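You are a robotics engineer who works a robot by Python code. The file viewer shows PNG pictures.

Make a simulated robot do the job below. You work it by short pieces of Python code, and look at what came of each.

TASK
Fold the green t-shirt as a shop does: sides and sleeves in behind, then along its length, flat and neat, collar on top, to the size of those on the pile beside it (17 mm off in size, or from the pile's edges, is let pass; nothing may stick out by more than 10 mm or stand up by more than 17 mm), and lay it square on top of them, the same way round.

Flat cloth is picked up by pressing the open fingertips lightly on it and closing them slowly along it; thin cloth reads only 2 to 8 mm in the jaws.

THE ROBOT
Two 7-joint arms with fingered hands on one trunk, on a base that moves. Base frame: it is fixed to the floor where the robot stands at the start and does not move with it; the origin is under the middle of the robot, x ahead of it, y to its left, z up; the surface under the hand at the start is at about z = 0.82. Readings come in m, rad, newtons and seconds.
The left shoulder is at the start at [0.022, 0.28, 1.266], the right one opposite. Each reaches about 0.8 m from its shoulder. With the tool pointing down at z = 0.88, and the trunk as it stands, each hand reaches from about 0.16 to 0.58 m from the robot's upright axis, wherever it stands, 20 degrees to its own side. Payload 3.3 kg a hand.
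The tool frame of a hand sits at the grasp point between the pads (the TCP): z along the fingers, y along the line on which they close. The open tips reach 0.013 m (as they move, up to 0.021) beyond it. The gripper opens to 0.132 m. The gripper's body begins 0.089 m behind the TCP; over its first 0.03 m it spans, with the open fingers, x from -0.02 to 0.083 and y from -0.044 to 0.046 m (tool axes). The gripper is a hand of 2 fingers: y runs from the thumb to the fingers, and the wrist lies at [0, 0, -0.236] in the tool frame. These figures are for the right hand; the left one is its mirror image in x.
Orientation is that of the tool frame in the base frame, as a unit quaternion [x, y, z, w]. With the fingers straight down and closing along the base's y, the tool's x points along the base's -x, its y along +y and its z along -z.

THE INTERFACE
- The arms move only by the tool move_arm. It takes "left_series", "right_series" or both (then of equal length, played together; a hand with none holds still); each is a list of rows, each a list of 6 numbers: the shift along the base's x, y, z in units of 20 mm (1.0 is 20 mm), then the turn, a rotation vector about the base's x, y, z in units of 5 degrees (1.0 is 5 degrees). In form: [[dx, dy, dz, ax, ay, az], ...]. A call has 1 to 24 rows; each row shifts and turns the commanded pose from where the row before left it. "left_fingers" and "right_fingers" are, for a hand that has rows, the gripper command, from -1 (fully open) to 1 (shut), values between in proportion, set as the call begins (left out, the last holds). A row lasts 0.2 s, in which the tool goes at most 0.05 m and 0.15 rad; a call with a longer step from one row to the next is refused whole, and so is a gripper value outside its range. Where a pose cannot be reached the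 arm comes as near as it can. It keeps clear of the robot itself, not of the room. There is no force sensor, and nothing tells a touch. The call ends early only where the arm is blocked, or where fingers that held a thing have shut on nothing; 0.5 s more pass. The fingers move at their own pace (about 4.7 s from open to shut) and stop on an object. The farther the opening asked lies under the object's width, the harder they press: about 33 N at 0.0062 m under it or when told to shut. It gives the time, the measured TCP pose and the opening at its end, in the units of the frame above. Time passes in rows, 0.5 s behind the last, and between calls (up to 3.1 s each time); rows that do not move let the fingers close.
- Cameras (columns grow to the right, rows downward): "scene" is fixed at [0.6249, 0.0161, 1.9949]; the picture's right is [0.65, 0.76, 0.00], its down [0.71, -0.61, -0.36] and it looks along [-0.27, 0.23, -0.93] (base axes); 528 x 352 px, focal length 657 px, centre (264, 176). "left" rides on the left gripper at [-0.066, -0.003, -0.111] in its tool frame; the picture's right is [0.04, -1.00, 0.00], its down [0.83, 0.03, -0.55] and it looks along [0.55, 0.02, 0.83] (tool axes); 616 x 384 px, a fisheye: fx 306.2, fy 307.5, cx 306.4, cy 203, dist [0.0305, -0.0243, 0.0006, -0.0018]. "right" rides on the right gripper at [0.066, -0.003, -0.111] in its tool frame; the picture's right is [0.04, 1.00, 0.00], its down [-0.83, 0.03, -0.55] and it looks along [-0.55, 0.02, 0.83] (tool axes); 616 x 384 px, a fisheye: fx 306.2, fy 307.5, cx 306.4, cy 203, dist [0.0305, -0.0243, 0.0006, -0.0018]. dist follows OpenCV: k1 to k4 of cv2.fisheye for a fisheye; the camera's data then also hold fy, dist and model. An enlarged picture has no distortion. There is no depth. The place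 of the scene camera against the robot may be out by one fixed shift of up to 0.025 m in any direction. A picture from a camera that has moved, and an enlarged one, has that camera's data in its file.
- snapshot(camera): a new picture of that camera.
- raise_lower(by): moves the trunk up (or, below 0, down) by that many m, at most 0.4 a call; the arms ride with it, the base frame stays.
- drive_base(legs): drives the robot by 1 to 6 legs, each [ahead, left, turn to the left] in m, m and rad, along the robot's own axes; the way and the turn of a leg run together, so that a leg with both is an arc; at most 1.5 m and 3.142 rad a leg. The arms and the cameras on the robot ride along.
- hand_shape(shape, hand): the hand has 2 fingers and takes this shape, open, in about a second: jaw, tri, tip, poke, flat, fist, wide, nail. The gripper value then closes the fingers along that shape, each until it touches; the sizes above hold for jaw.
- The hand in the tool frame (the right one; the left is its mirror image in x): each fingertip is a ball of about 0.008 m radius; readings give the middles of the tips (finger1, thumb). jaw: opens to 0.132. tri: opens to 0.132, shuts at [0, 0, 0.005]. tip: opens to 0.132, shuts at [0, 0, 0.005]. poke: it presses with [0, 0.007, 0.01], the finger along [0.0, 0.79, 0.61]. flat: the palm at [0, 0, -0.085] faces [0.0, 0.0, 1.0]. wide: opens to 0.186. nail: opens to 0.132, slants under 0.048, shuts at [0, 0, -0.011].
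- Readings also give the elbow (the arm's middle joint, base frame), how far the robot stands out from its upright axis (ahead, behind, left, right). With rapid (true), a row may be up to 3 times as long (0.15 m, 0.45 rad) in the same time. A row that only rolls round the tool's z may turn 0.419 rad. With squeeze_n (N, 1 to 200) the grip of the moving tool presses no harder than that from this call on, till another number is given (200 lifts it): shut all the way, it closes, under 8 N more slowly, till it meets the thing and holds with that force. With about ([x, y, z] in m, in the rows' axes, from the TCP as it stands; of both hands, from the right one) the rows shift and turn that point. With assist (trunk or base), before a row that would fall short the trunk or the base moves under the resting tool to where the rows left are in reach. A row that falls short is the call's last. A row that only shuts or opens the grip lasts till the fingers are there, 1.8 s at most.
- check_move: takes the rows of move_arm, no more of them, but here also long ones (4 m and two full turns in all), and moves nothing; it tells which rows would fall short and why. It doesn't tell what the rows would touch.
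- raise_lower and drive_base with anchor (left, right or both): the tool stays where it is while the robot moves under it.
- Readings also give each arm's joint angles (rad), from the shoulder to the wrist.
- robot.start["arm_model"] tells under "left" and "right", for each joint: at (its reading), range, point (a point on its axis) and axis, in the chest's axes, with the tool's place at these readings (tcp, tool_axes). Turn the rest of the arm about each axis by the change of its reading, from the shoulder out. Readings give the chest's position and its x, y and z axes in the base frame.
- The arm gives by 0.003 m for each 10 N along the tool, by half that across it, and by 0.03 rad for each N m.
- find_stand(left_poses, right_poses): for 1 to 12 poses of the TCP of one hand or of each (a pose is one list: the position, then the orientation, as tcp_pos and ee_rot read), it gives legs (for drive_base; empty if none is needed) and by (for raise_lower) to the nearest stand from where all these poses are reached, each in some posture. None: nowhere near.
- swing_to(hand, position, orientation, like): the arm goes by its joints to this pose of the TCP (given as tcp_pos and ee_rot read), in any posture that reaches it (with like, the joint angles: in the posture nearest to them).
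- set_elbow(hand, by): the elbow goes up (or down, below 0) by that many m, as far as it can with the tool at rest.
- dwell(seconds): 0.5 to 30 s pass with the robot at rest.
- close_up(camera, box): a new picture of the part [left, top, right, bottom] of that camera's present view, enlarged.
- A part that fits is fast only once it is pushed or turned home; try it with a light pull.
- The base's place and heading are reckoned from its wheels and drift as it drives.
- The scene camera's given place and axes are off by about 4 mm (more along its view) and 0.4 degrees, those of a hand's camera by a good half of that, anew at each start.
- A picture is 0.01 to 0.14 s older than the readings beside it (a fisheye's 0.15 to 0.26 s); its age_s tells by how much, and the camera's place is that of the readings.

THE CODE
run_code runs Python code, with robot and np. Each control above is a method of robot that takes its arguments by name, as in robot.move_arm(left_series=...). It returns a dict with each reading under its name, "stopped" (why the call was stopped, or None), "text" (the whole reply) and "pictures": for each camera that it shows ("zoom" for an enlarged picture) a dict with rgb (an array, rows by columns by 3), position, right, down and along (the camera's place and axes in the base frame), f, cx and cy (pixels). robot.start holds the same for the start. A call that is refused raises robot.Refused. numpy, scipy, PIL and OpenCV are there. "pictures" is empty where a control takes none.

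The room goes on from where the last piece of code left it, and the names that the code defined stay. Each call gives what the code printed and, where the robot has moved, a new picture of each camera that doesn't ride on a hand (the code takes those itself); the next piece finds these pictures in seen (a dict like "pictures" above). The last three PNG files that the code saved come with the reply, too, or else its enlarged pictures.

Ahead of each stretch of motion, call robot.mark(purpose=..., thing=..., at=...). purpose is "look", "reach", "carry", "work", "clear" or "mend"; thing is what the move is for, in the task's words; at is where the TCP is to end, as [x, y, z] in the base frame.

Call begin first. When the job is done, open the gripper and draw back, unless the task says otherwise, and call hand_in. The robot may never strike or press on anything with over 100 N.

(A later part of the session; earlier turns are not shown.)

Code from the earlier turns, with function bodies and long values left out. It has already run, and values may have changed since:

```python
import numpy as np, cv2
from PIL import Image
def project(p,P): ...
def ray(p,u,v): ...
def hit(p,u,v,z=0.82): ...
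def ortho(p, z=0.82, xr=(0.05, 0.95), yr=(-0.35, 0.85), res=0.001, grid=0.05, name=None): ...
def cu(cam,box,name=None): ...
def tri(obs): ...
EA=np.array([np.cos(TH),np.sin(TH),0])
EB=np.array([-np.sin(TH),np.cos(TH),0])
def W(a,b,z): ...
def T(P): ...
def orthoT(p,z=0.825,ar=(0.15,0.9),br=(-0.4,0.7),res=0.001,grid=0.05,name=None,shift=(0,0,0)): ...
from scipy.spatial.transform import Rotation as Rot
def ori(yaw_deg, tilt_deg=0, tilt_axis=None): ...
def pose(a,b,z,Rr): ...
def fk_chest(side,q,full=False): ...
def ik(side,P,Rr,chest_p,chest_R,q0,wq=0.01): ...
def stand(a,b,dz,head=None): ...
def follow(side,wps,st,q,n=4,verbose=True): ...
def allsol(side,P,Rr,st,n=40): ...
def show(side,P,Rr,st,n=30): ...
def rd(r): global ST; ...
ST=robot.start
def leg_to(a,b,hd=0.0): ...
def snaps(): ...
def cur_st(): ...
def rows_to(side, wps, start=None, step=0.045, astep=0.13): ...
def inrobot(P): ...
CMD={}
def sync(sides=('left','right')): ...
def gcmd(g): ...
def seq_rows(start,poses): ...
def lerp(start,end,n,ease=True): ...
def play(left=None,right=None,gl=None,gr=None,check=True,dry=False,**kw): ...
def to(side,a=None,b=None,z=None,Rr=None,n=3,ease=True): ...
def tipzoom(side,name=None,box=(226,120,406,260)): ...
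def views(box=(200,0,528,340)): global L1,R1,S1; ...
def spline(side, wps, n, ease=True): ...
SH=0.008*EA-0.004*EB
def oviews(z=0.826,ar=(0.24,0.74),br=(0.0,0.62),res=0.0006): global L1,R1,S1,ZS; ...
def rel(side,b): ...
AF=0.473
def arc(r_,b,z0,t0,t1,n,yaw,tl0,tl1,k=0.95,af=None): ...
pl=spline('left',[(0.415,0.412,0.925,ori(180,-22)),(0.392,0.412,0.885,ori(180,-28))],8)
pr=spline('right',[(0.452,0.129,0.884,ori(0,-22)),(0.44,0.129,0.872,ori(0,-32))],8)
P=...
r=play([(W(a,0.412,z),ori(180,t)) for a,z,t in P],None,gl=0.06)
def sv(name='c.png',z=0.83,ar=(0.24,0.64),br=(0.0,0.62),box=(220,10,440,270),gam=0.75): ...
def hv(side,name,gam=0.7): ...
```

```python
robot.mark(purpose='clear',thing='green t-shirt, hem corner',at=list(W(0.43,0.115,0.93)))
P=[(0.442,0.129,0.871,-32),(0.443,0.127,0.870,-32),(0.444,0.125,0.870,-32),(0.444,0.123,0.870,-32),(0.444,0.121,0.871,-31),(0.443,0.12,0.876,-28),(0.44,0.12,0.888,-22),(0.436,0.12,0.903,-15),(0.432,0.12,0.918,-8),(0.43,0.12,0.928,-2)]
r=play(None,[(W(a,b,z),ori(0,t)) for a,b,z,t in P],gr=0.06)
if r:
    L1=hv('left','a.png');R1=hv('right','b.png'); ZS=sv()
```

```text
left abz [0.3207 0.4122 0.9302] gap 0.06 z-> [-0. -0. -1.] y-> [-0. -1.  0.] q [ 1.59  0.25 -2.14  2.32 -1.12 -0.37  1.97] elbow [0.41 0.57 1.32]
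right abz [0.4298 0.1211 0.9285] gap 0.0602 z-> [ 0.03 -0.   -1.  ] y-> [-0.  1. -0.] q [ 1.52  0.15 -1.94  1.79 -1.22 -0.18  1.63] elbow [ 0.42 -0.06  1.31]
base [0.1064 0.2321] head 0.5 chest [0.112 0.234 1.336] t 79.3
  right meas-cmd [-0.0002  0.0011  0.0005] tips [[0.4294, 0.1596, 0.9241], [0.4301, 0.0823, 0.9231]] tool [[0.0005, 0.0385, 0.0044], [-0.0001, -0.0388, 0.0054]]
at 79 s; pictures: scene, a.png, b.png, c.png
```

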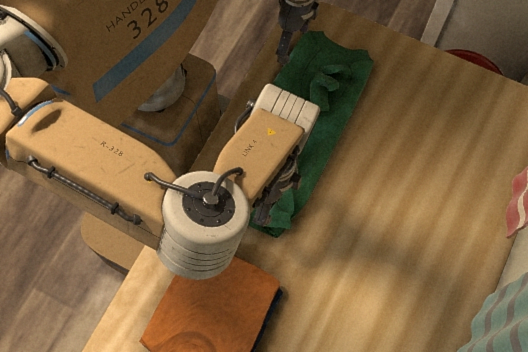

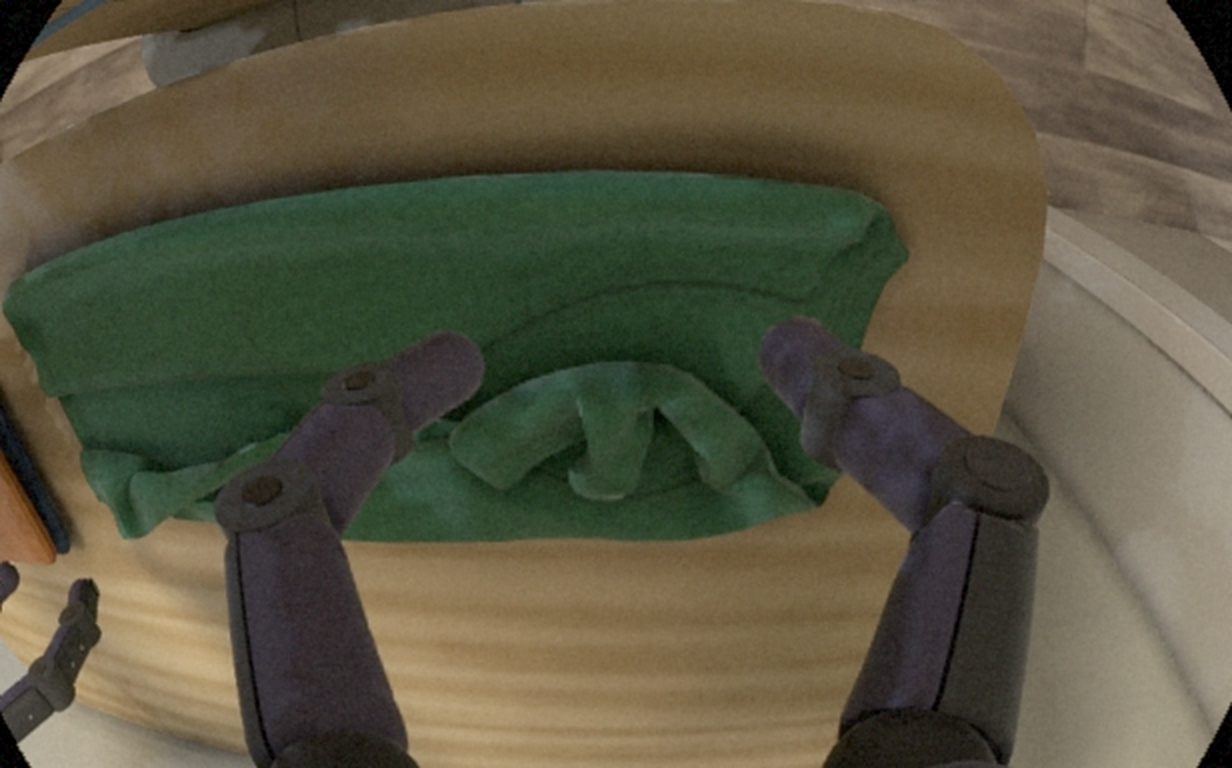

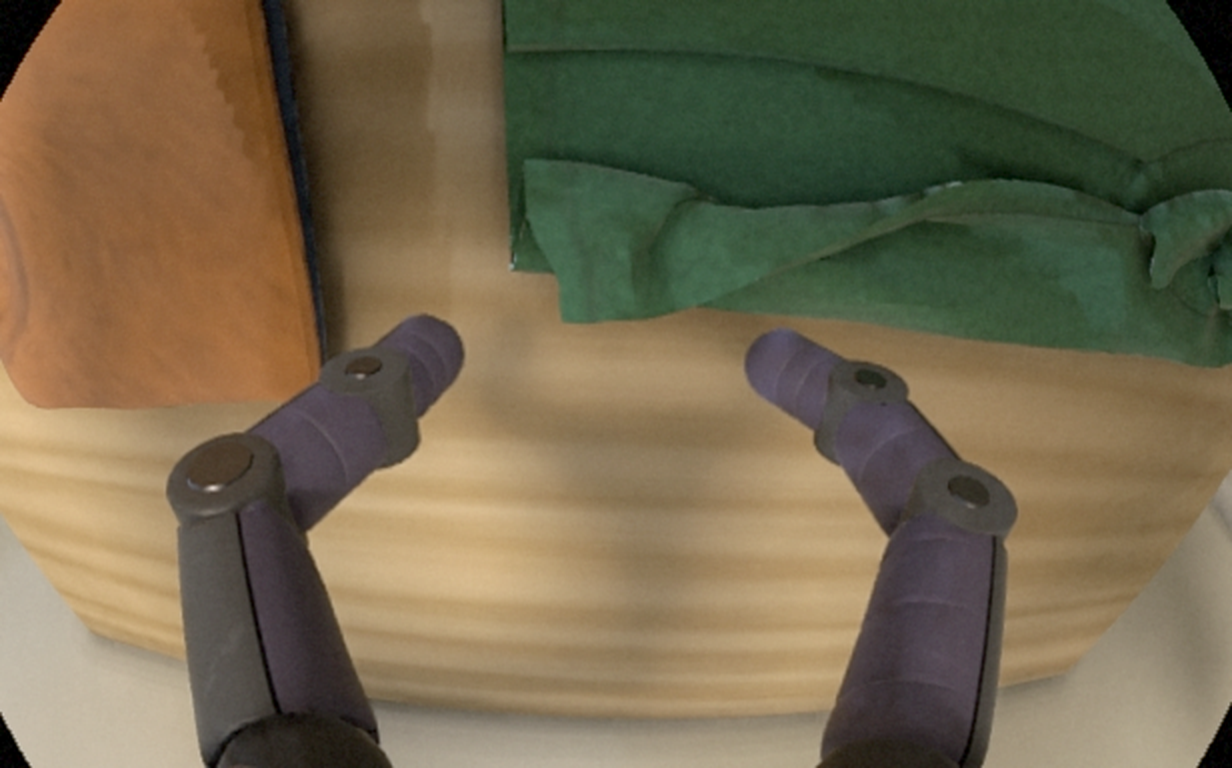

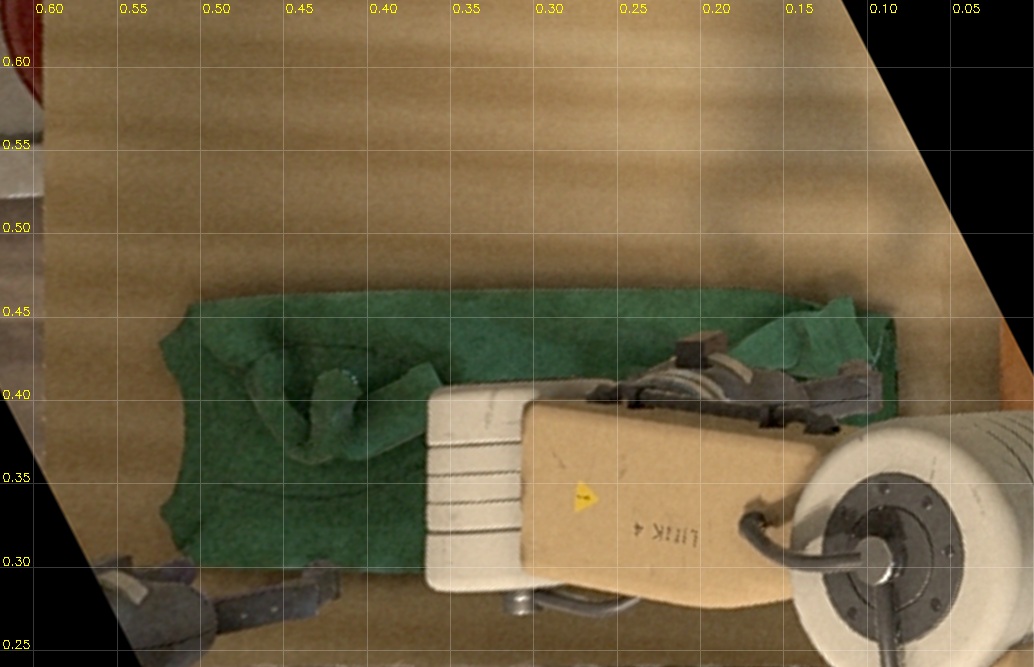

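```python
def SC(q): q=dict(q); q['position']=np.array(q['position'])-SH; return q
def so(px,py,q=None,z=0.83,ar=0.64,br=0.62,res=0.0006):
    q=SC(ZS if q is None else q); uv=project(q,W(ar-py*res,br-px*res,z)); return (q,uv[0],uv[1])
def t3(nm,obs):
    P,res=tri(obs); print(nm,T(P).round(4),res)
t3('hem corner LR',[(R1,562/2,322/2),(L1,122/2,535/2)]); t3('hem corner RS',[(R1,562/2,322/2),so(851,297)])
t3('hem loop',[(R1,527/2,160/2),(L1,83/2,452/2)])
t3('hem fold',[(R1,513/2,268/2),so(893,315)])
t3('sleeve tip',[(L1,603/2,499/2),so(330,368)])
t3('sleeve low corner',[(L1,503/2,489/2),so(432,364)]); t3('sleeve low corner LR',[(L1,503/2,489/2),(R1,1157/2,287/2)])
t3('sleeve loop',[(L1,625/2,362/2),so(315,462)])
t3('collar far tip',[(L1,823/2,505/2),so(160,345)]); t3('collar near tip',[(L1,907/2,256/2),so(160,513)])
cu('left',[200,130,420,290],'a.png'); cu('right',[230,50,430,200],'b.png'); cu('scene',[290,40,380,130],'c.png');
```

```text
hem corner LR [0.4641 0.1053 0.8438] [0.0027 0.0027]
hem corner RS [0.4626 0.1051 0.8421] [0.0009 0.0009]
hem loop [0.4099 0.0925 0.8306] [0.0037 0.0037]
hem fold [0.4499 0.085  0.8239] [0.0008 0.0008]
sleeve tip [0.4223 0.4055 0.8571] [0.0015 0.0015]
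sleeve low corner [0.425  0.3577 0.8419] [0.0032 0.0032]
sleeve low corner LR [0.4205 0.3615 0.8481] [0.0015 0.0015]
sleeve loop [0.3649 0.4174 0.8493] [0.003 0.003]
collar far tip [0.4357 0.5034 0.8543] [0.0043 0.0043]
collar near tip [0.3312 0.5282 0.8245] [0.0007 0.0007]
at 79 s; pictures: a.png, b.png, c.png
```

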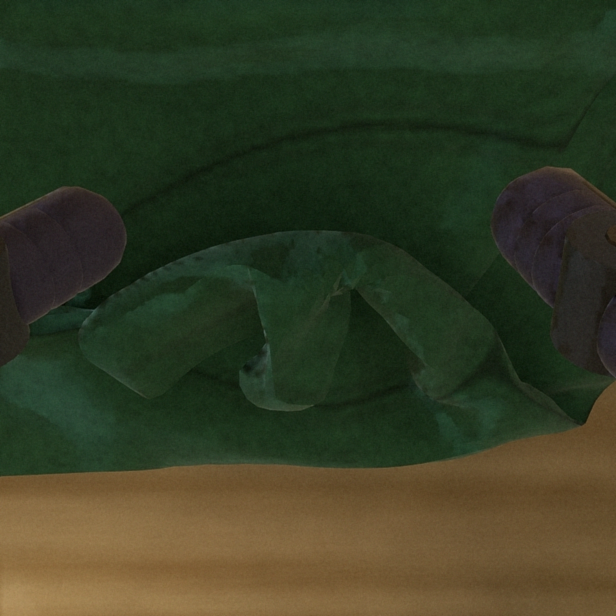

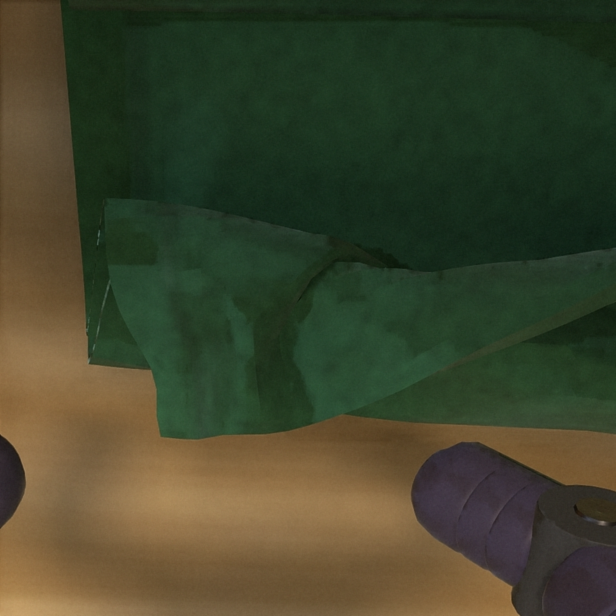

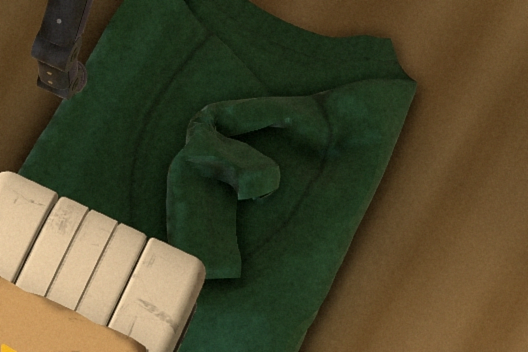

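```python
Rm=Rot.from_quat(ST['right_ee_rot']).as_matrix(); tc=np.array(ST['right_tcp_pos'])
def intool(u,v,x):
    d=Rm.T@ray(R1,u,v); o=Rm.T@(np.array(R1['position'])-tc); return (o+d*(x-o[0])/d[0]).round(4)
for nm,u,v,x in(('tip.06',778,363,0),('k1',870,379,0.011),('k2',968,491,0.013),('tip shut',622,358,0),('k1',722,362,0.011),('k2',850,465,0.013),('th k1',478,366,0.011),('th k2',305,447,0.013)):
    print(nm,intool(u/2,v/2,x))
def tipsfor(far,g,tilt,yaw=90):
    # TCP pose that puts the far fingertip's middle at far=(a,b,z)
    Rr=ori(yaw,tilt); sgn=-1 if yaw==90 else 1
    return (W(*far)-Rr.apply([0,sgn*(g/2+0.008),0.0045]),Rr)
for side,far in(('left',(0.45,0.408,0.87)),('right',(0.49,0.118,0.86))):
    for tl in(15,25):
        p=lerp(CMD[side],tipsfor(far,0.05,tl),14)
        print(side,tl); play(**{side:p},dry=True)
```

```text
tip.06 [0.     0.0389 0.0108]
k1 [ 0.011   0.0502 -0.0136]
k2 [ 0.013   0.0538 -0.049 ]
tip shut [0.     0.0025 0.0099]
k1 [ 0.011   0.0209 -0.0098]
k2 [ 0.013   0.0355 -0.0428]
th k1 [ 0.011  -0.0246 -0.0146]
th k2 [ 0.013  -0.0463 -0.0433]
left 15
every row is in reach
left fingertips at the last pose, as now bent (base frame): [[0.196, 0.522, 0.888], [0.265, 0.551, 0.869]]
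left 25
every row is in reach
left fingertips at the last pose, as now bent (base frame): [[0.2, 0.524, 0.9], [0.265, 0.55, 0.868]]
right 15
every row is in reach
right fingertips at the last pose, as now bent (base frame): [[0.345, 0.27, 0.878], [0.413, 0.298, 0.858]]
right 25
every row is in reach
right fingertips at the last pose, as now bent (base frame): [[0.348, 0.271, 0.89], [0.413, 0.298, 0.857]]
at 79 s; pictures: scene
```

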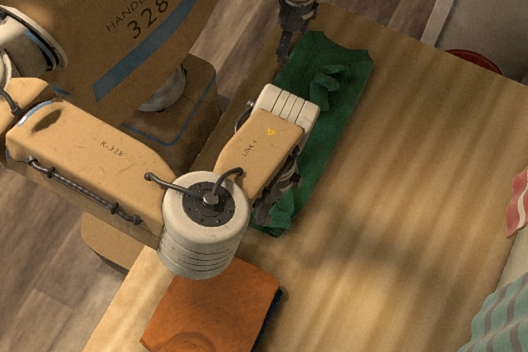

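```python
robot.mark(purpose='mend',thing='green t-shirt, turned-back cuff and hem corner',at=list(W(0.42,0.408,0.86)))
def tp(far,g,tilt): 
    P,Rr=tipsfor(far,g,tilt); return (*T(P),Rr)
pl=spline('left',[(0.39,0.41,0.915,ori(125,14)),tp((0.452,0.408,0.862),0.045,25)],14)
pr=spline('right',[(0.455,0.12,0.90,ori(55,14)),tp((0.49,0.119,0.845),0.045,25)],14)
r=play(pl,pr,0.045,0.045)
def zz(side,name,box=(176,70,436,330),gam=0.7):
    q=cu(side,list(box)); Image.fromarray((255*(q['rgb']/255.)**gam).astype(np.uint8)).resize((924,924),Image.LANCZOS).save(name); return q
if r:
    ZL=zz('left','a.png');ZR=zz('right','b.png'); ZS=sv()
```

```text
right hand would fall short: row 14 (row 14: joint 3 at its end (1 is at the shoulder); short by 0.005 m and 0.035 rad; the last pose is in reach with the trunk moved by -0.05 m; with assist the robot looks for a place from which the rows are in reach)
left fingertips at the last pose, as now bent (base frame): [[0.204, 0.526, 0.891], [0.269, 0.552, 0.859]]
right fingertips at the last pose, as now bent (base frame): [[0.35, 0.273, 0.873], [0.415, 0.3, 0.841]]
at 79 s; pictures: scene
```

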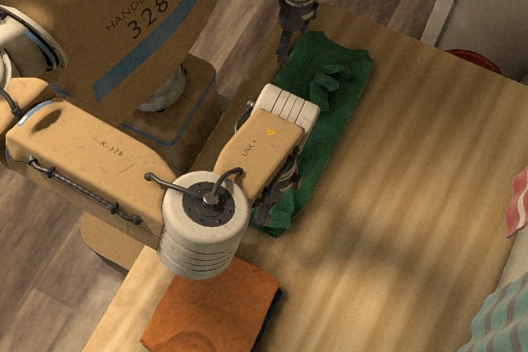

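```python
def ori2(yaw,tilt,lean=0):
    # lean>0: fingers point toward +b (about the closing line, for yaw 90)
    return Rot.from_rotvec(EB*np.radians(tilt))*Rot.from_rotvec(EA*np.radians(lean))*ori(yaw)
def tp(far,g,tilt,lean=0):
    Rr=ori2(90,tilt,lean); return (*T(W(*far)-Rr.apply([0,-(g/2+0.008),0.0045])),Rr)
pl=spline('left',[(0.39,0.41,0.915,ori(125,14)),tp((0.452,0.408,0.862),0.045,25)],14)
play(None,spline('right',[(0.455,0.12,0.90,ori2(55,12,6)),tp((0.49,0.119,0.828),0.045,20,12)],14),dry=True)
pr=spline('right',[(0.455,0.12,0.90,ori2(55,12,6)),tp((0.49,0.119,0.842),0.045,20,12)],14)
r=play(pl,pr,0.045,0.045)
if r:
    ZL=zz('left','a.png');ZR=zz('right','b.png'); ZS=sv()
```

```text
every row is in reach
right fingertips at the last pose, as now bent (base frame): [[0.348, 0.273, 0.851], [0.415, 0.3, 0.825]]
Traceback (most recent call last):
  File "code50", line 10, in <module>
    r=play(pl,pr,0.045,0.045)
  File "code30", line 30, in play
    r=robot.move_arm(**args,**kw); rd(r)
Refused: row 3 steps farther than a row can; nothing moved
at 79 s; pictures: scene
```

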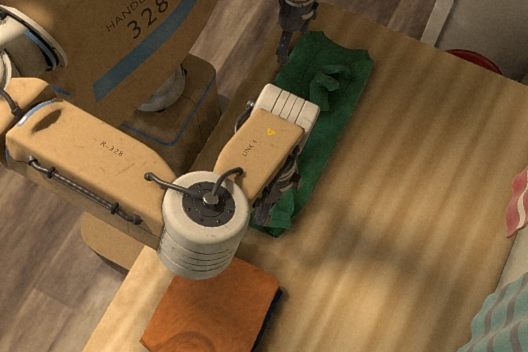

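```python
pl=spline('left',[(0.39,0.41,0.915,ori(125,14)),tp((0.452,0.408,0.862),0.045,25)],18)
pr=spline('right',[(0.455,0.12,0.90,ori2(50,11,6)),tp((0.49,0.119,0.842),0.045,20,12)],18)
print([np.degrees(np.linalg.norm(np.radians(np.array(seq_rows(CMD[s],p))[:,3:]*5),axis=1).max()) for s,p in(('left',pl),('right',pr))])
r=play(pl,pr,0.045,0.045)
if r:
    ZL=zz('left','a.png');ZR=zz('right','b.png'); ZS=sv()
```

```text
[np.float64(6.497191435670562), np.float64(6.923302687622086)]
left abz [0.4258 0.4086 0.8797] gap 0.0451 z-> [-0.42 -0.   -0.91] y-> [-0.91  0.    0.42] q [ 1.46  0.09 -2.24  1.16 -1.08  0.53 -0.47] elbow [0.41 0.52 1.28]
right abz [0.4629 0.119  0.8562] gap 0.0449 z-> [-0.33  0.21 -0.92] y-> [-0.94  0.    0.34] q [ 1.39  0.06 -2.24  1.02 -0.85  0.56 -0.43] elbow [ 0.41 -0.04  1.26]
base [0.1064 0.2321] head 0.5 chest [0.113 0.234 1.335] t 83.9
  left meas-cmd [-0.0005  0.0006  0.0007] tips [[0.3956, 0.4086, 0.8881], [0.452, 0.4095, 0.8623]] tool [[0.0, 0.0309, 0.005], [-0.001, -0.0311, 0.0048]]
  right meas-cmd [ 0.      0.0009 -0.0004] tips [[0.4321, 0.12, 0.8615], [0.4904, 0.1196, 0.8404]] tool [[0.0002, 0.0307, 0.0056], [0.0005, -0.0313, 0.0054]]
at 84 s; pictures: scene, a.png, b.png, c.png
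```

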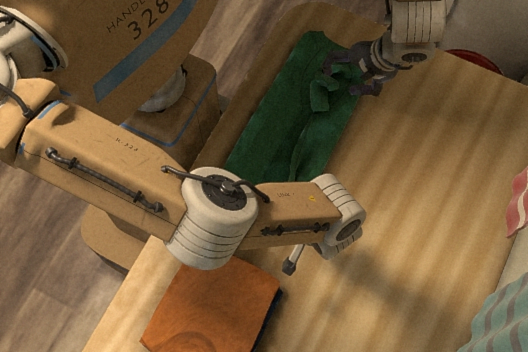

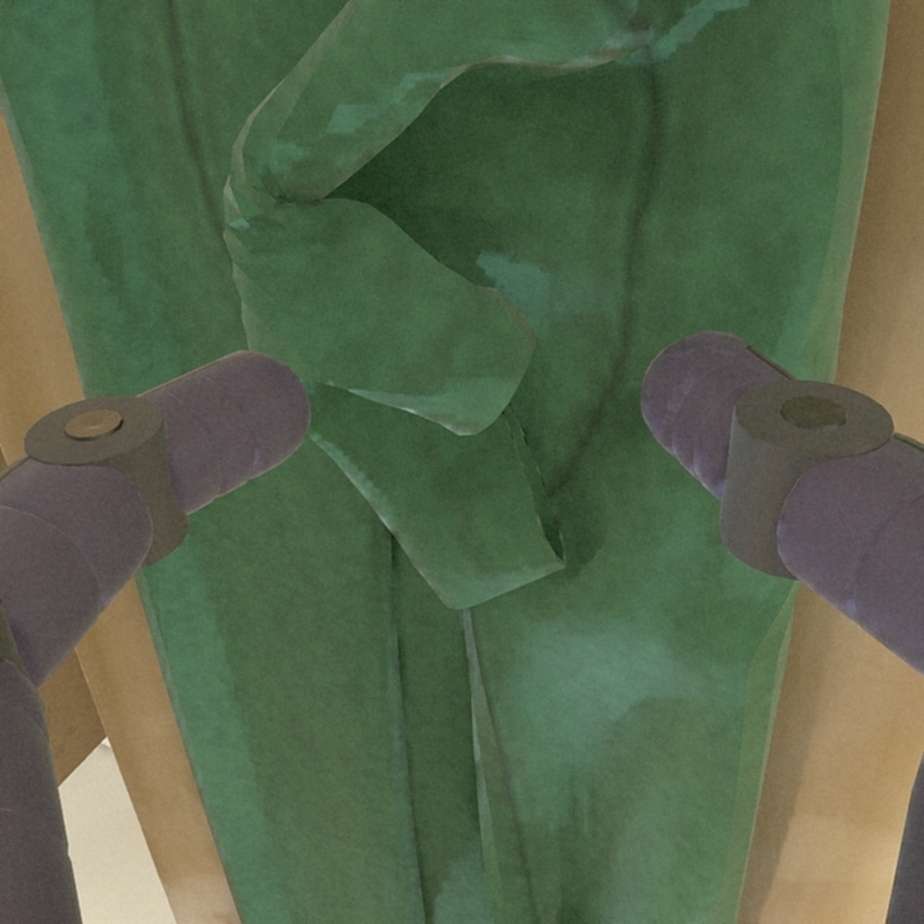

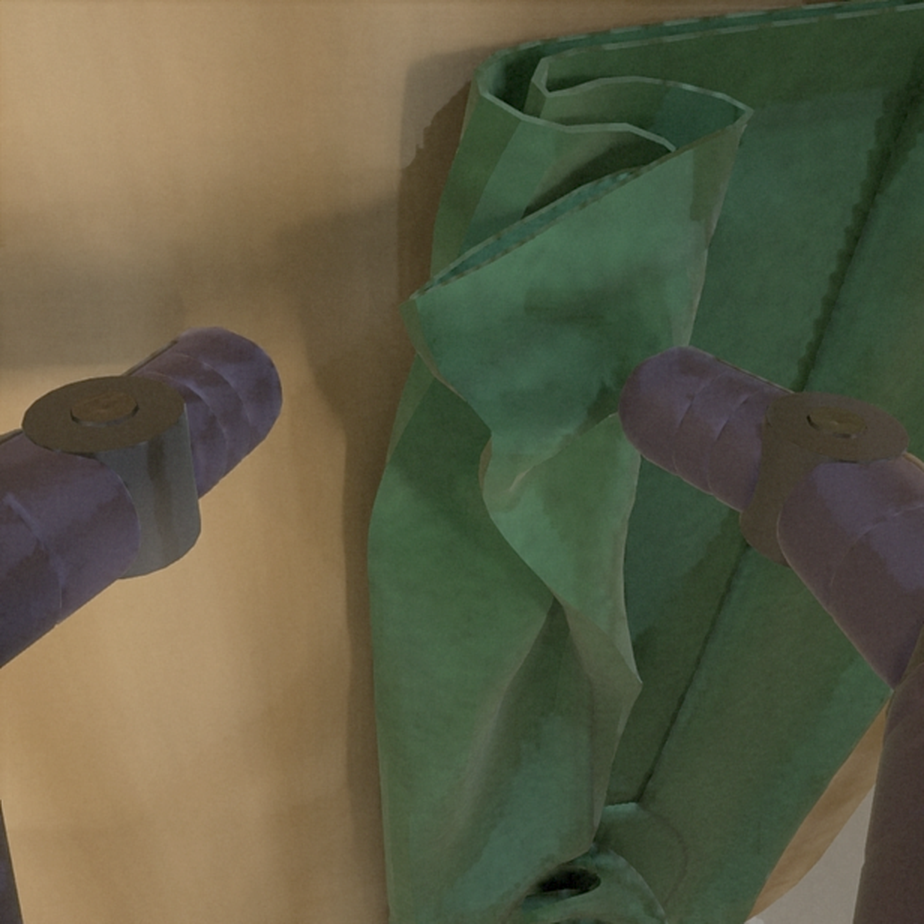

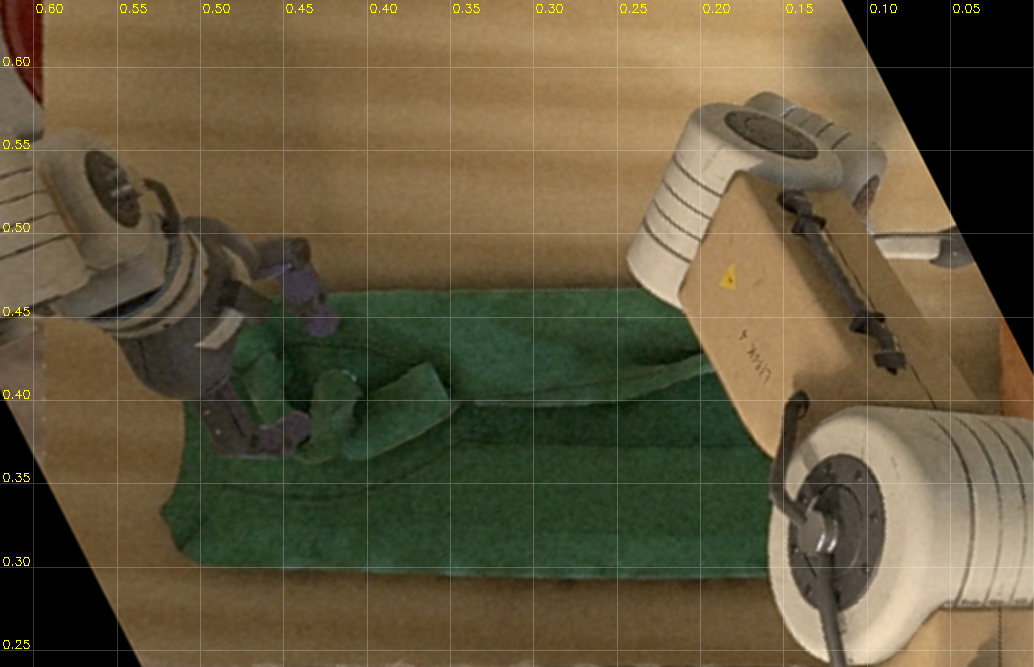

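```python
pl=spline('left',[tp((0.443,0.407,0.847),0.045,25),tp((0.428,0.407,0.8425),0.045,25),tp((0.408,0.407,0.843),0.045,25)],8)
pr=spline('right',[tp((0.479,0.113,0.832),0.045,20,12),tp((0.467,0.113,0.832),0.045,20,12),tp((0.457,0.113,0.839),0.045,20,12),tp((0.447,0.113,0.846),0.045,20,12)],8)
r=play(pl,pr)
if r:
    ZL=zz('left','a.png');ZR=zz('right','b.png')
```

```text
left abz [0.3807 0.4077 0.8611] gap 0.0451 z-> [-0.42 -0.   -0.91] y-> [-0.91  0.    0.42] q [ 1.4   0.17 -2.18  1.37 -1.05  0.36 -0.35] elbow [0.41 0.54 1.27]
right abz [0.4197 0.113  0.8607] gap 0.0449 z-> [-0.33  0.21 -0.92] y-> [-0.94  0.    0.34] q [ 1.4   0.2  -2.16  1.34 -0.86  0.36 -0.34] elbow [ 0.41 -0.08  1.27]
base [0.1064 0.2321] head 0.5 chest [0.112 0.234 1.335] t 86.0
  left meas-cmd [-0.0016  0.0007  0.0011] tips [[0.3505, 0.4077, 0.8695], [0.4069, 0.4087, 0.8437]] tool [[0.0, 0.0309, 0.005], [-0.001, -0.0311, 0.0048]]
  right meas-cmd [-0.0002  0.0009  0.0001] tips [[0.3889, 0.1141, 0.866], [0.4472, 0.1136, 0.8449]] tool [[0.0002, 0.0307, 0.0056], [0.0005, -0.0313, 0.0054]]
at 86 s; pictures: scene, a.png, b.png
```

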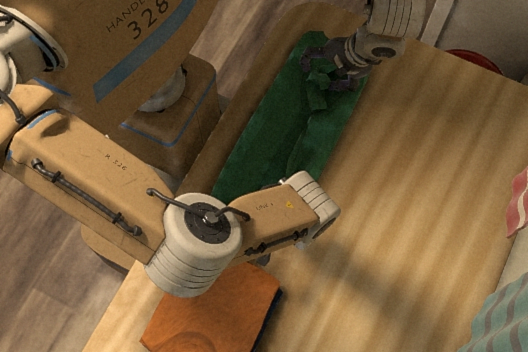

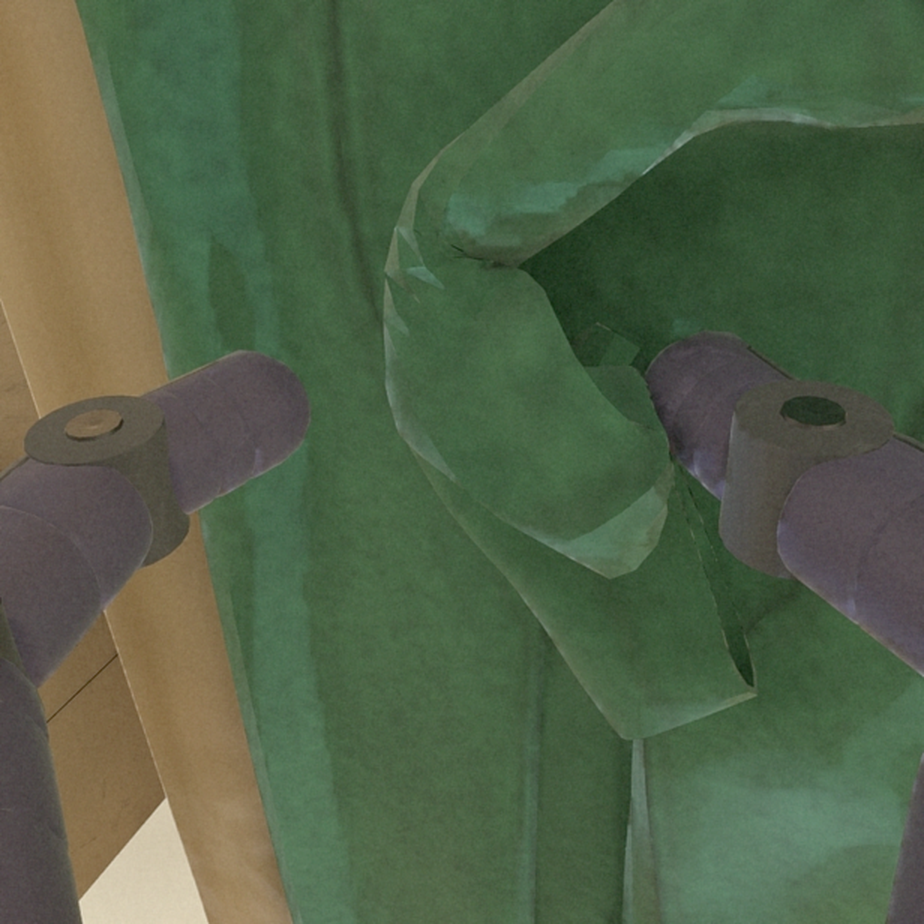

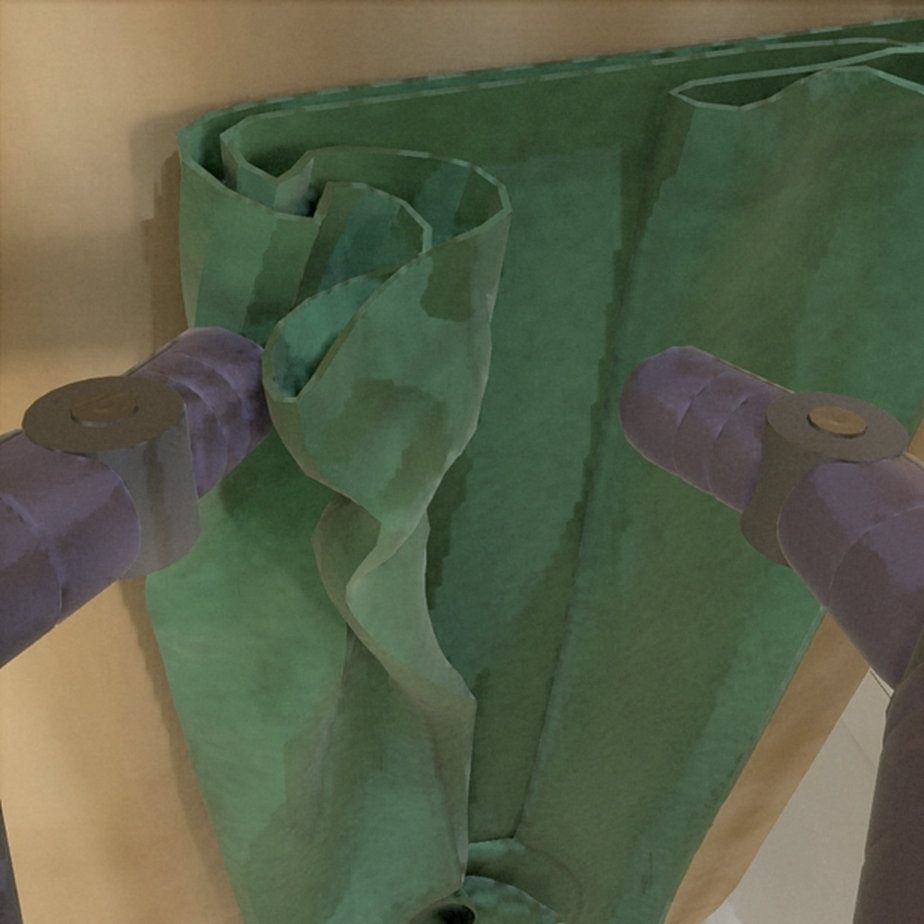

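```python
def PR(w): return (W(*w[:3]),w[3])
pl=[];pr=[]
for k in range(1,11):
    s=min(1,k/8); g=0.045+(0.003-0.045)*s; u=min(1,k/5)
    pl.append(PR(tp((0.408-0.007*u,0.406,0.843+0.013*u),g,25)))
    pr.append(PR(tp((0.447-0.010*u,0.113,0.846+0.007*u),g,20,12)))
r=play(pl,pr,0.0,0.0)
if r:
    ZL=zz('left','a.png');ZR=zz('right','b.png')
```

```text
left abz [0.3926 0.4065 0.8652] gap 0.0 z-> [-0.42 -0.   -0.91] y-> [-0.91 -0.    0.42] q [ 1.42  0.14 -2.19  1.32 -1.06  0.4  -0.38] elbow [0.41 0.53 1.27]
right abz [0.4305 0.1125 0.8608] gap 0.0 z-> [-0.33  0.21 -0.92] y-> [-0.94  0.    0.34] q [ 1.4   0.18 -2.17  1.28 -0.86  0.4  -0.36] elbow [ 0.41 -0.07  1.27]
base [0.1064 0.2321] head 0.5 chest [0.113 0.234 1.335] t 88.5
  left meas-cmd [-0.0017  0.0005  0.0011] tips [[0.3792, 0.4059, 0.865], [0.3944, 0.407, 0.8573]] tool [[0.0006, 0.0121, 0.0058], [-0.0005, -0.0049, 0.0064]]
  right meas-cmd [0.0009 0.0004 0.0004] tips [[0.4194, 0.1139, 0.8581], [0.4351, 0.1142, 0.8531]] tool [[-0.0001, 0.0095, 0.0064], [-0.0005, -0.0069, 0.0059]]
at 90 s; pictures: scene, a.png, b.png
```

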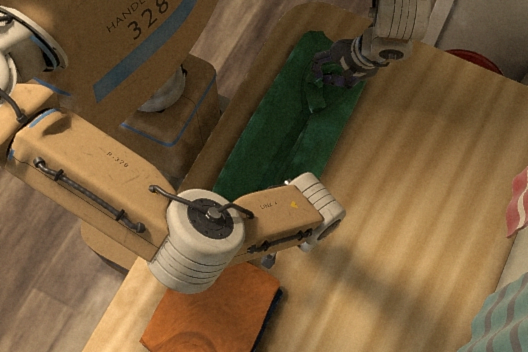

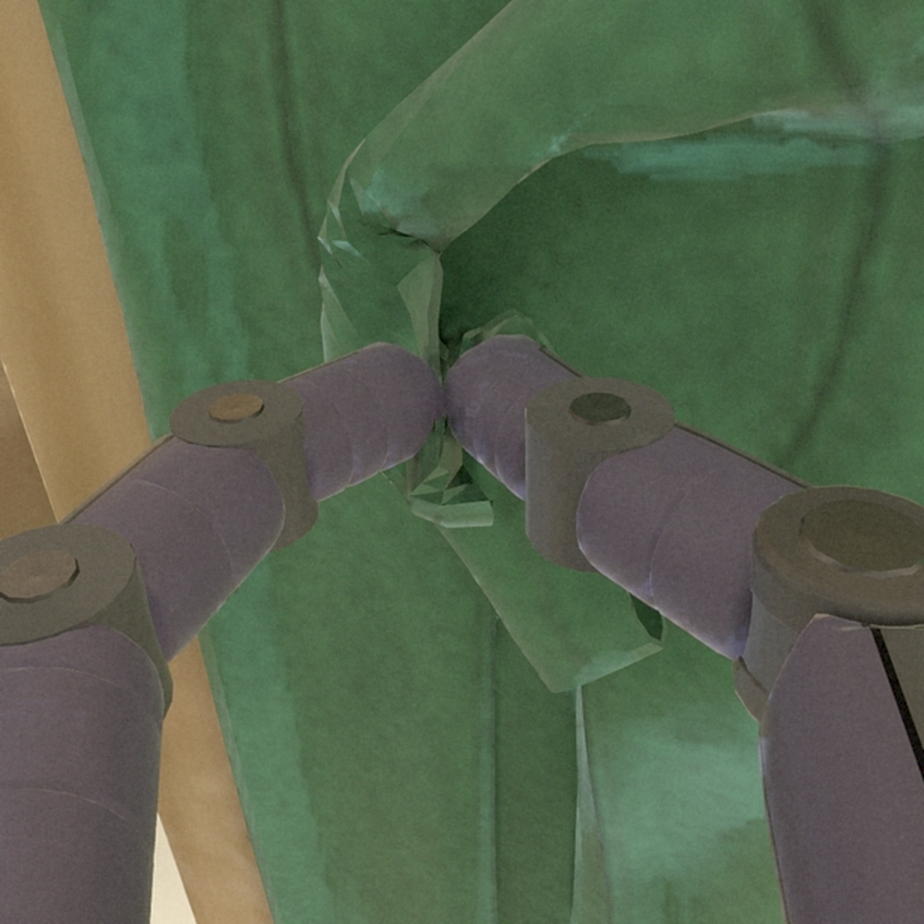

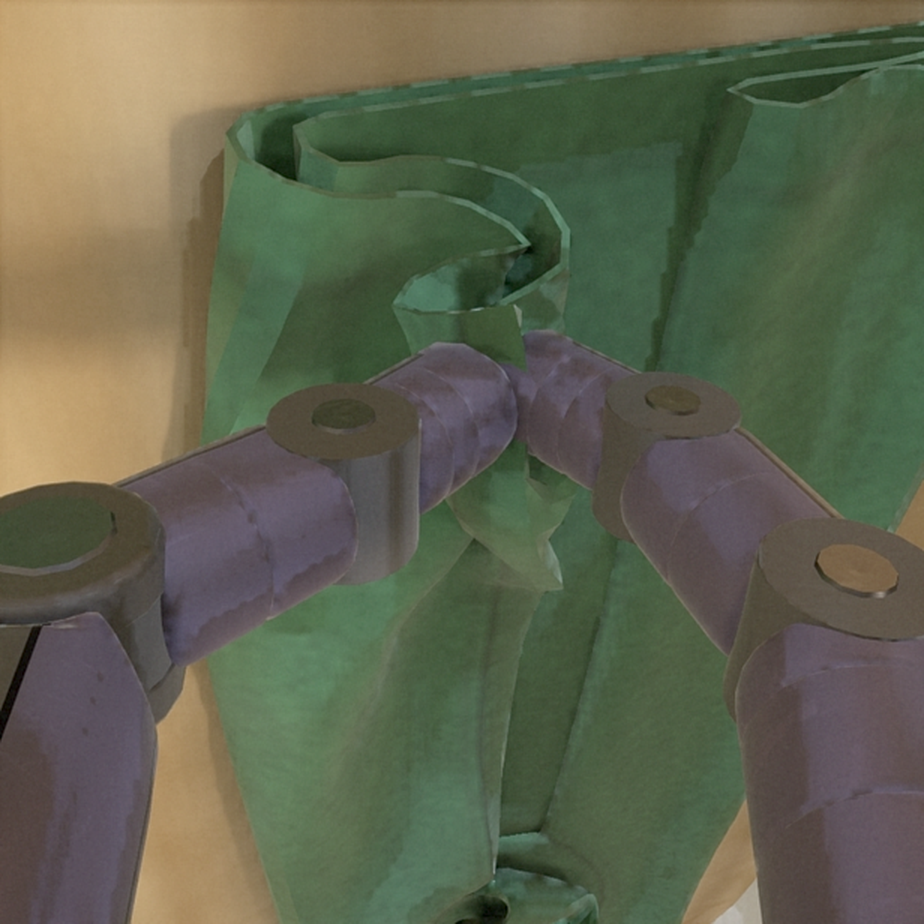

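```python
def mid(c,tilt,lean=0):
    Rr=ori2(90,tilt,lean); return (W(*c)-Rr.apply([0,0,0.0045]),Rr)
r=play(lerp(CMD['left'],mid((0.388,0.407,0.874),12),7),lerp(CMD['right'],mid((0.42,0.113,0.868),8,12),7),0.045,0.045)
if r:
    ZL=zz('left','a.png');ZR=zz('right','b.png'); ZS=sv()
```

```text
left abz [0.3873 0.4082 0.8799] gap 0.0461 z-> [-0.21 -0.   -0.98] y-> [-0.98 -0.    0.21] q [ 1.48  0.28 -2.13  1.72 -1.03  0.03 -0.15] elbow [0.41 0.57 1.29]
right abz [0.4198 0.1124 0.8727] gap 0.0451 z-> [-0.13  0.21 -0.97] y-> [-0.99  0.    0.14] q [ 1.44  0.3  -2.12  1.66 -0.82  0.01 -0.23] elbow [ 0.41 -0.11  1.28]
base [0.1064 0.2321] head 0.5 chest [0.112 0.234 1.335] t 91.7
  left meas-cmd [-0.0017  0.0012  0.0015] tips [[0.356, 0.4086, 0.8815], [0.4164, 0.408, 0.8684]] tool [[-0.0005, 0.0309, 0.0049], [0.0002, -0.0309, 0.0052]]
  right meas-cmd [-0.0008  0.0003  0.0003] tips [[0.3907, 0.1135, 0.8718], [0.4495, 0.1137, 0.864]] tool [[0.0, 0.0288, 0.005], [-0.0004, -0.0306, 0.0047]]
at 92 s; pictures: scene, a.png, b.png, c.png
```

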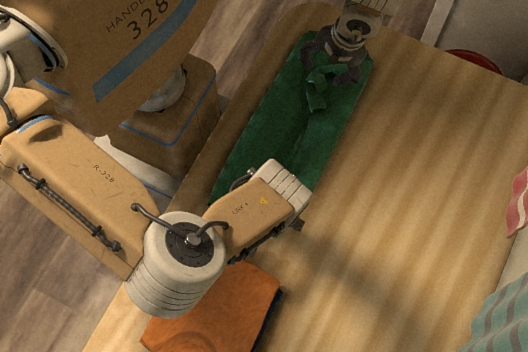

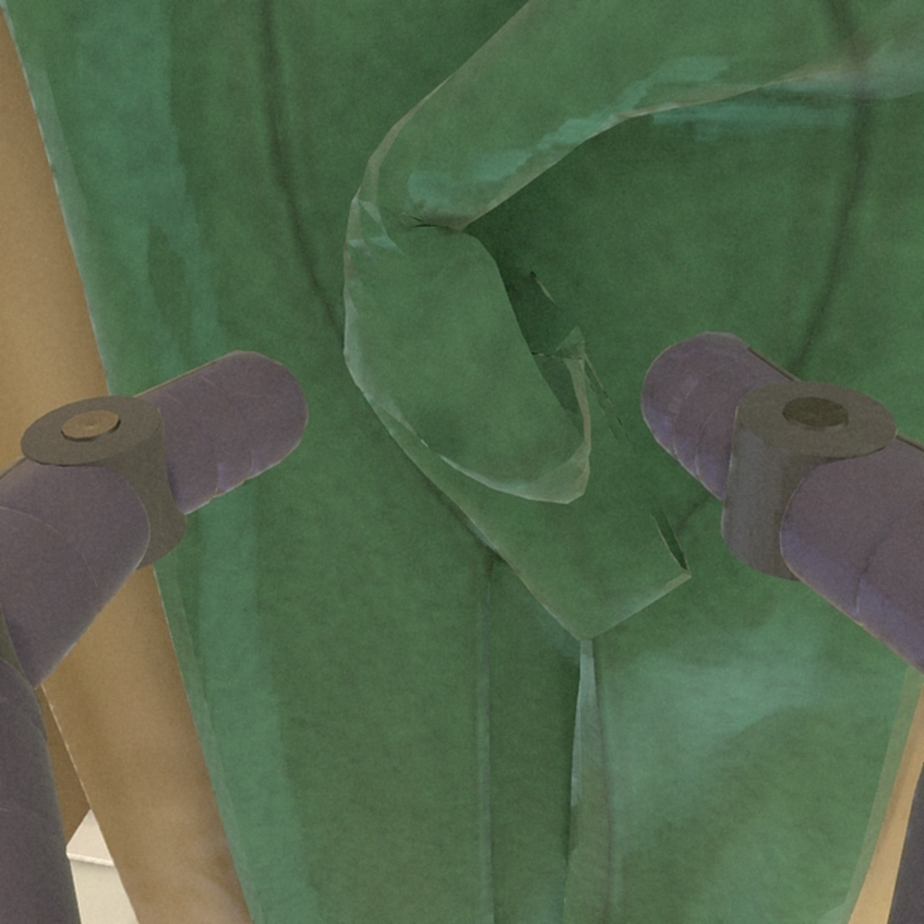

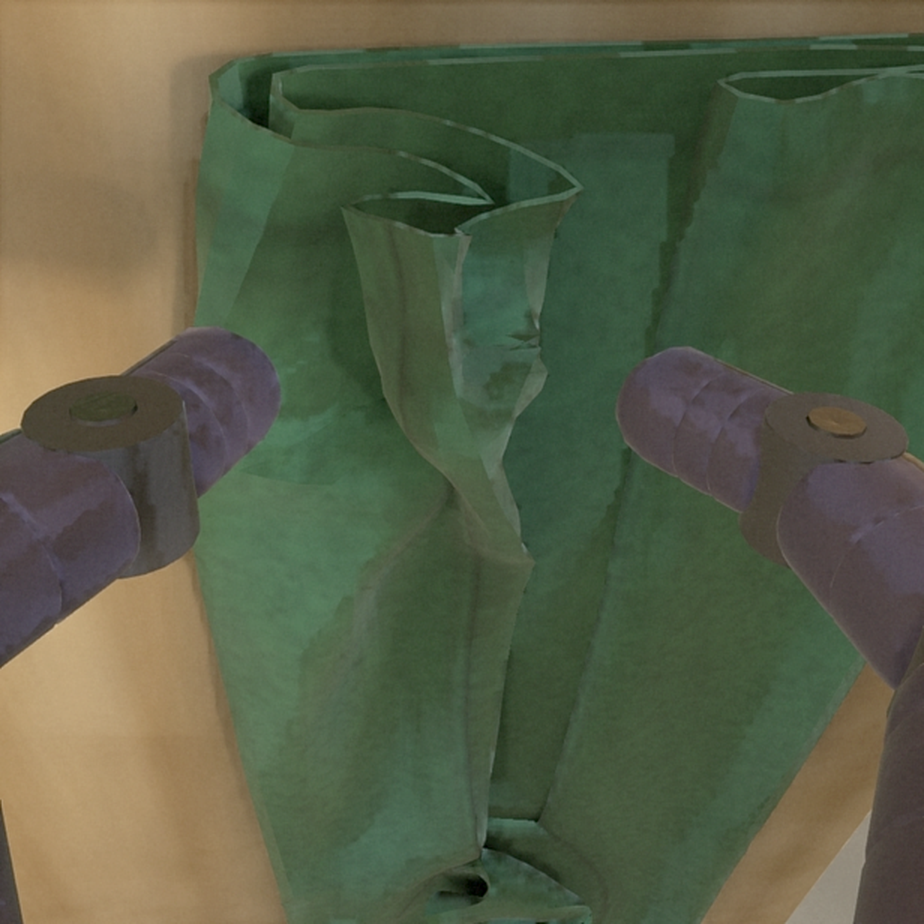

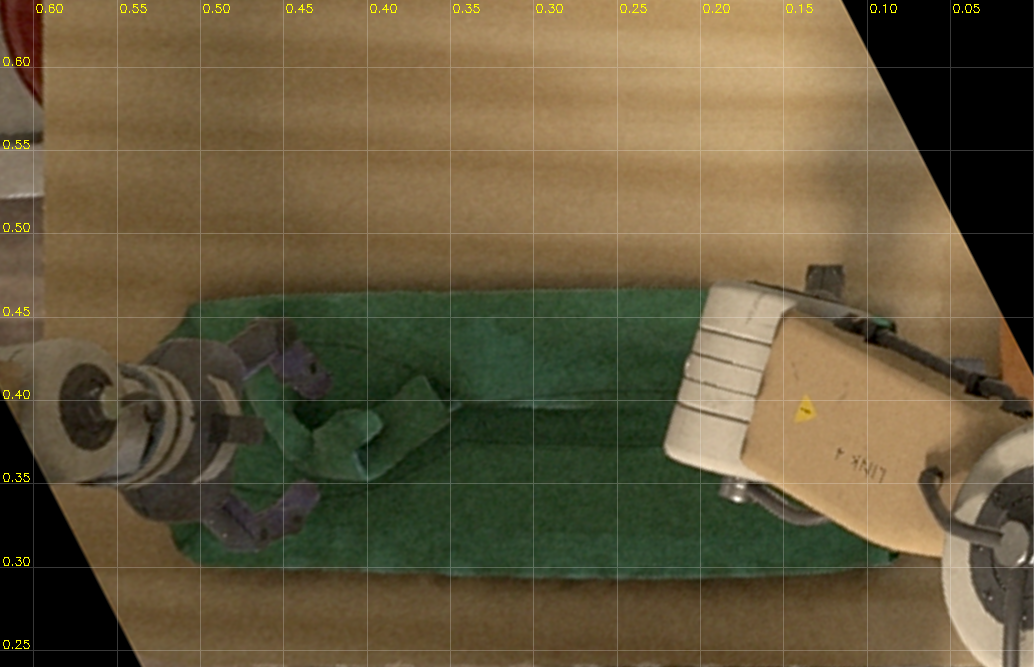

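```python
def onb(q,u,v,b):
    d=ray(q,u,v);o=np.array(q['position']); return T(o+d*(b-o@EB)/(d@EB)).round(4)
def onz(q,u,v,z): return T(hit(q,u,v,z)).round(4)
for nm,u,v in(('corner',345,208),('loop',580,188),('top kink',460,235),('main fold',210,78),('flap1 corner',720,80)):
    print(nm,[onz(ZR,u/1.5,v/1.5,z) for z in(0.825,0.835,0.845,0.855)])
t3('sleeve top end',[(ZL,575/1.5,500/1.5),so(381,424)])
t3('sleeve loop corner',[(ZL,347/1.5,357/1.5),so(365,478)])
t3('sleeve crotch',[(ZL,465/1.5,230/1.5),so(313,432)])
t3('low corner',[(ZL,690/1.5,575/1.5),so(428,377)])
for nm,u,v in(('tipA',582,330),('tipB',535,272)):
    print(nm,[onz(ZL,u/1.5,v/1.5,z) for z in(0.83,0.84,0.85)])
```

```text
corner [array([0.4326, 0.1068, 0.825 ]), array([0.4327, 0.101 , 0.835 ]), array([0.4329, 0.0952, 0.845 ]), array([0.433 , 0.0894, 0.855 ])]
loop [array([0.3939, 0.1046, 0.825 ]), array([0.3968, 0.099 , 0.835 ]), array([0.3997, 0.0933, 0.845 ]), array([0.4026, 0.0877, 0.855 ])]
top kink [array([0.4136, 0.1126, 0.825 ]), array([0.4151, 0.1064, 0.835 ]), array([0.4166, 0.1002, 0.845 ]), array([0.4181, 0.0939, 0.855 ])]
main fold [array([0.4508, 0.0853, 0.825 ]), array([0.4496, 0.081 , 0.835 ]), array([0.4485, 0.0767, 0.845 ]), array([0.4473, 0.0724, 0.855 ])]
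flap1 corner [array([0.374 , 0.0871, 0.825 ]), array([0.3783, 0.0826, 0.835 ]), array([0.3826, 0.0782, 0.845 ]), array([0.3869, 0.0738, 0.855 ])]
sleeve top end [0.3944 0.3788 0.8539] [0.0048 0.0048]
sleeve loop corner [0.3552 0.3962 0.8387] [0.0003 0.0003]
sleeve crotch [0.3818 0.4235 0.846 ] [0.0017 0.0017]
low corner [0.418  0.3568 0.8434] [0.0023 0.0023]
tipA [array([0.3973, 0.4   , 0.83  ]), array([0.3983, 0.4047, 0.84  ]), array([0.3992, 0.4094, 0.85  ])]
tipB [array([0.3888, 0.4106, 0.83  ]), array([0.3903, 0.4147, 0.84  ]), array([0.3917, 0.4187, 0.85  ])]
at 92 s; pictures: none, as the robot has not moved
```

```python
def np_(near,g,tilt,lean=0):
    Rr=ori2(90,tilt,lean); return (W(*near)-Rr.apply([0,(g/2+0.008),0.0045]),Rr)
r=play(lerp(CMD['left'],np_((0.364,0.403,0.843),0.034,4),5),lerp(CMD['right'],np_((0.396,0.114,0.838),0.034,-2,12),5),0.034,0.034)
ZL=zz('left','a.png');ZR=zz('right','b.png')
```

```text
left abz [0.3878 0.4042 0.8472] gap 0.0348 z-> [-0.07 -0.   -1.  ] y-> [-1.   -0.    0.07] q [ 1.4   0.26 -2.17  1.76 -0.97 -0.22 -0.11] elbow [0.41 0.57 1.27]
right abz [0.4206 0.1132 0.843 ] gap 0.0336 z-> [ 0.03  0.21 -0.98] y-> [-1.    0.   -0.03] q [ 1.37  0.31 -2.17  1.73 -0.72 -0.29 -0.25] elbow [ 0.4  -0.11  1.26]
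base [0.1064 0.2321] head 0.5 chest [0.112 0.234 1.335] t 93.2
  left meas-cmd [-0.0015  0.0012  0.0015] tips [[0.3619, 0.4036, 0.8438], [0.4139, 0.4046, 0.8415]] tool [[0.0005, 0.0256, 0.0052], [-0.0004, -0.0265, 0.0038]]
  right meas-cmd [-0.0002  0.0001 -0.0003] tips [[0.396, 0.1138, 0.8374], [0.446, 0.1145, 0.8389]] tool [[0.0004, 0.0248, 0.0048], [-0.0003, -0.0252, 0.0051]]
at 93 s; pictures: scene, a.png, b.png
```

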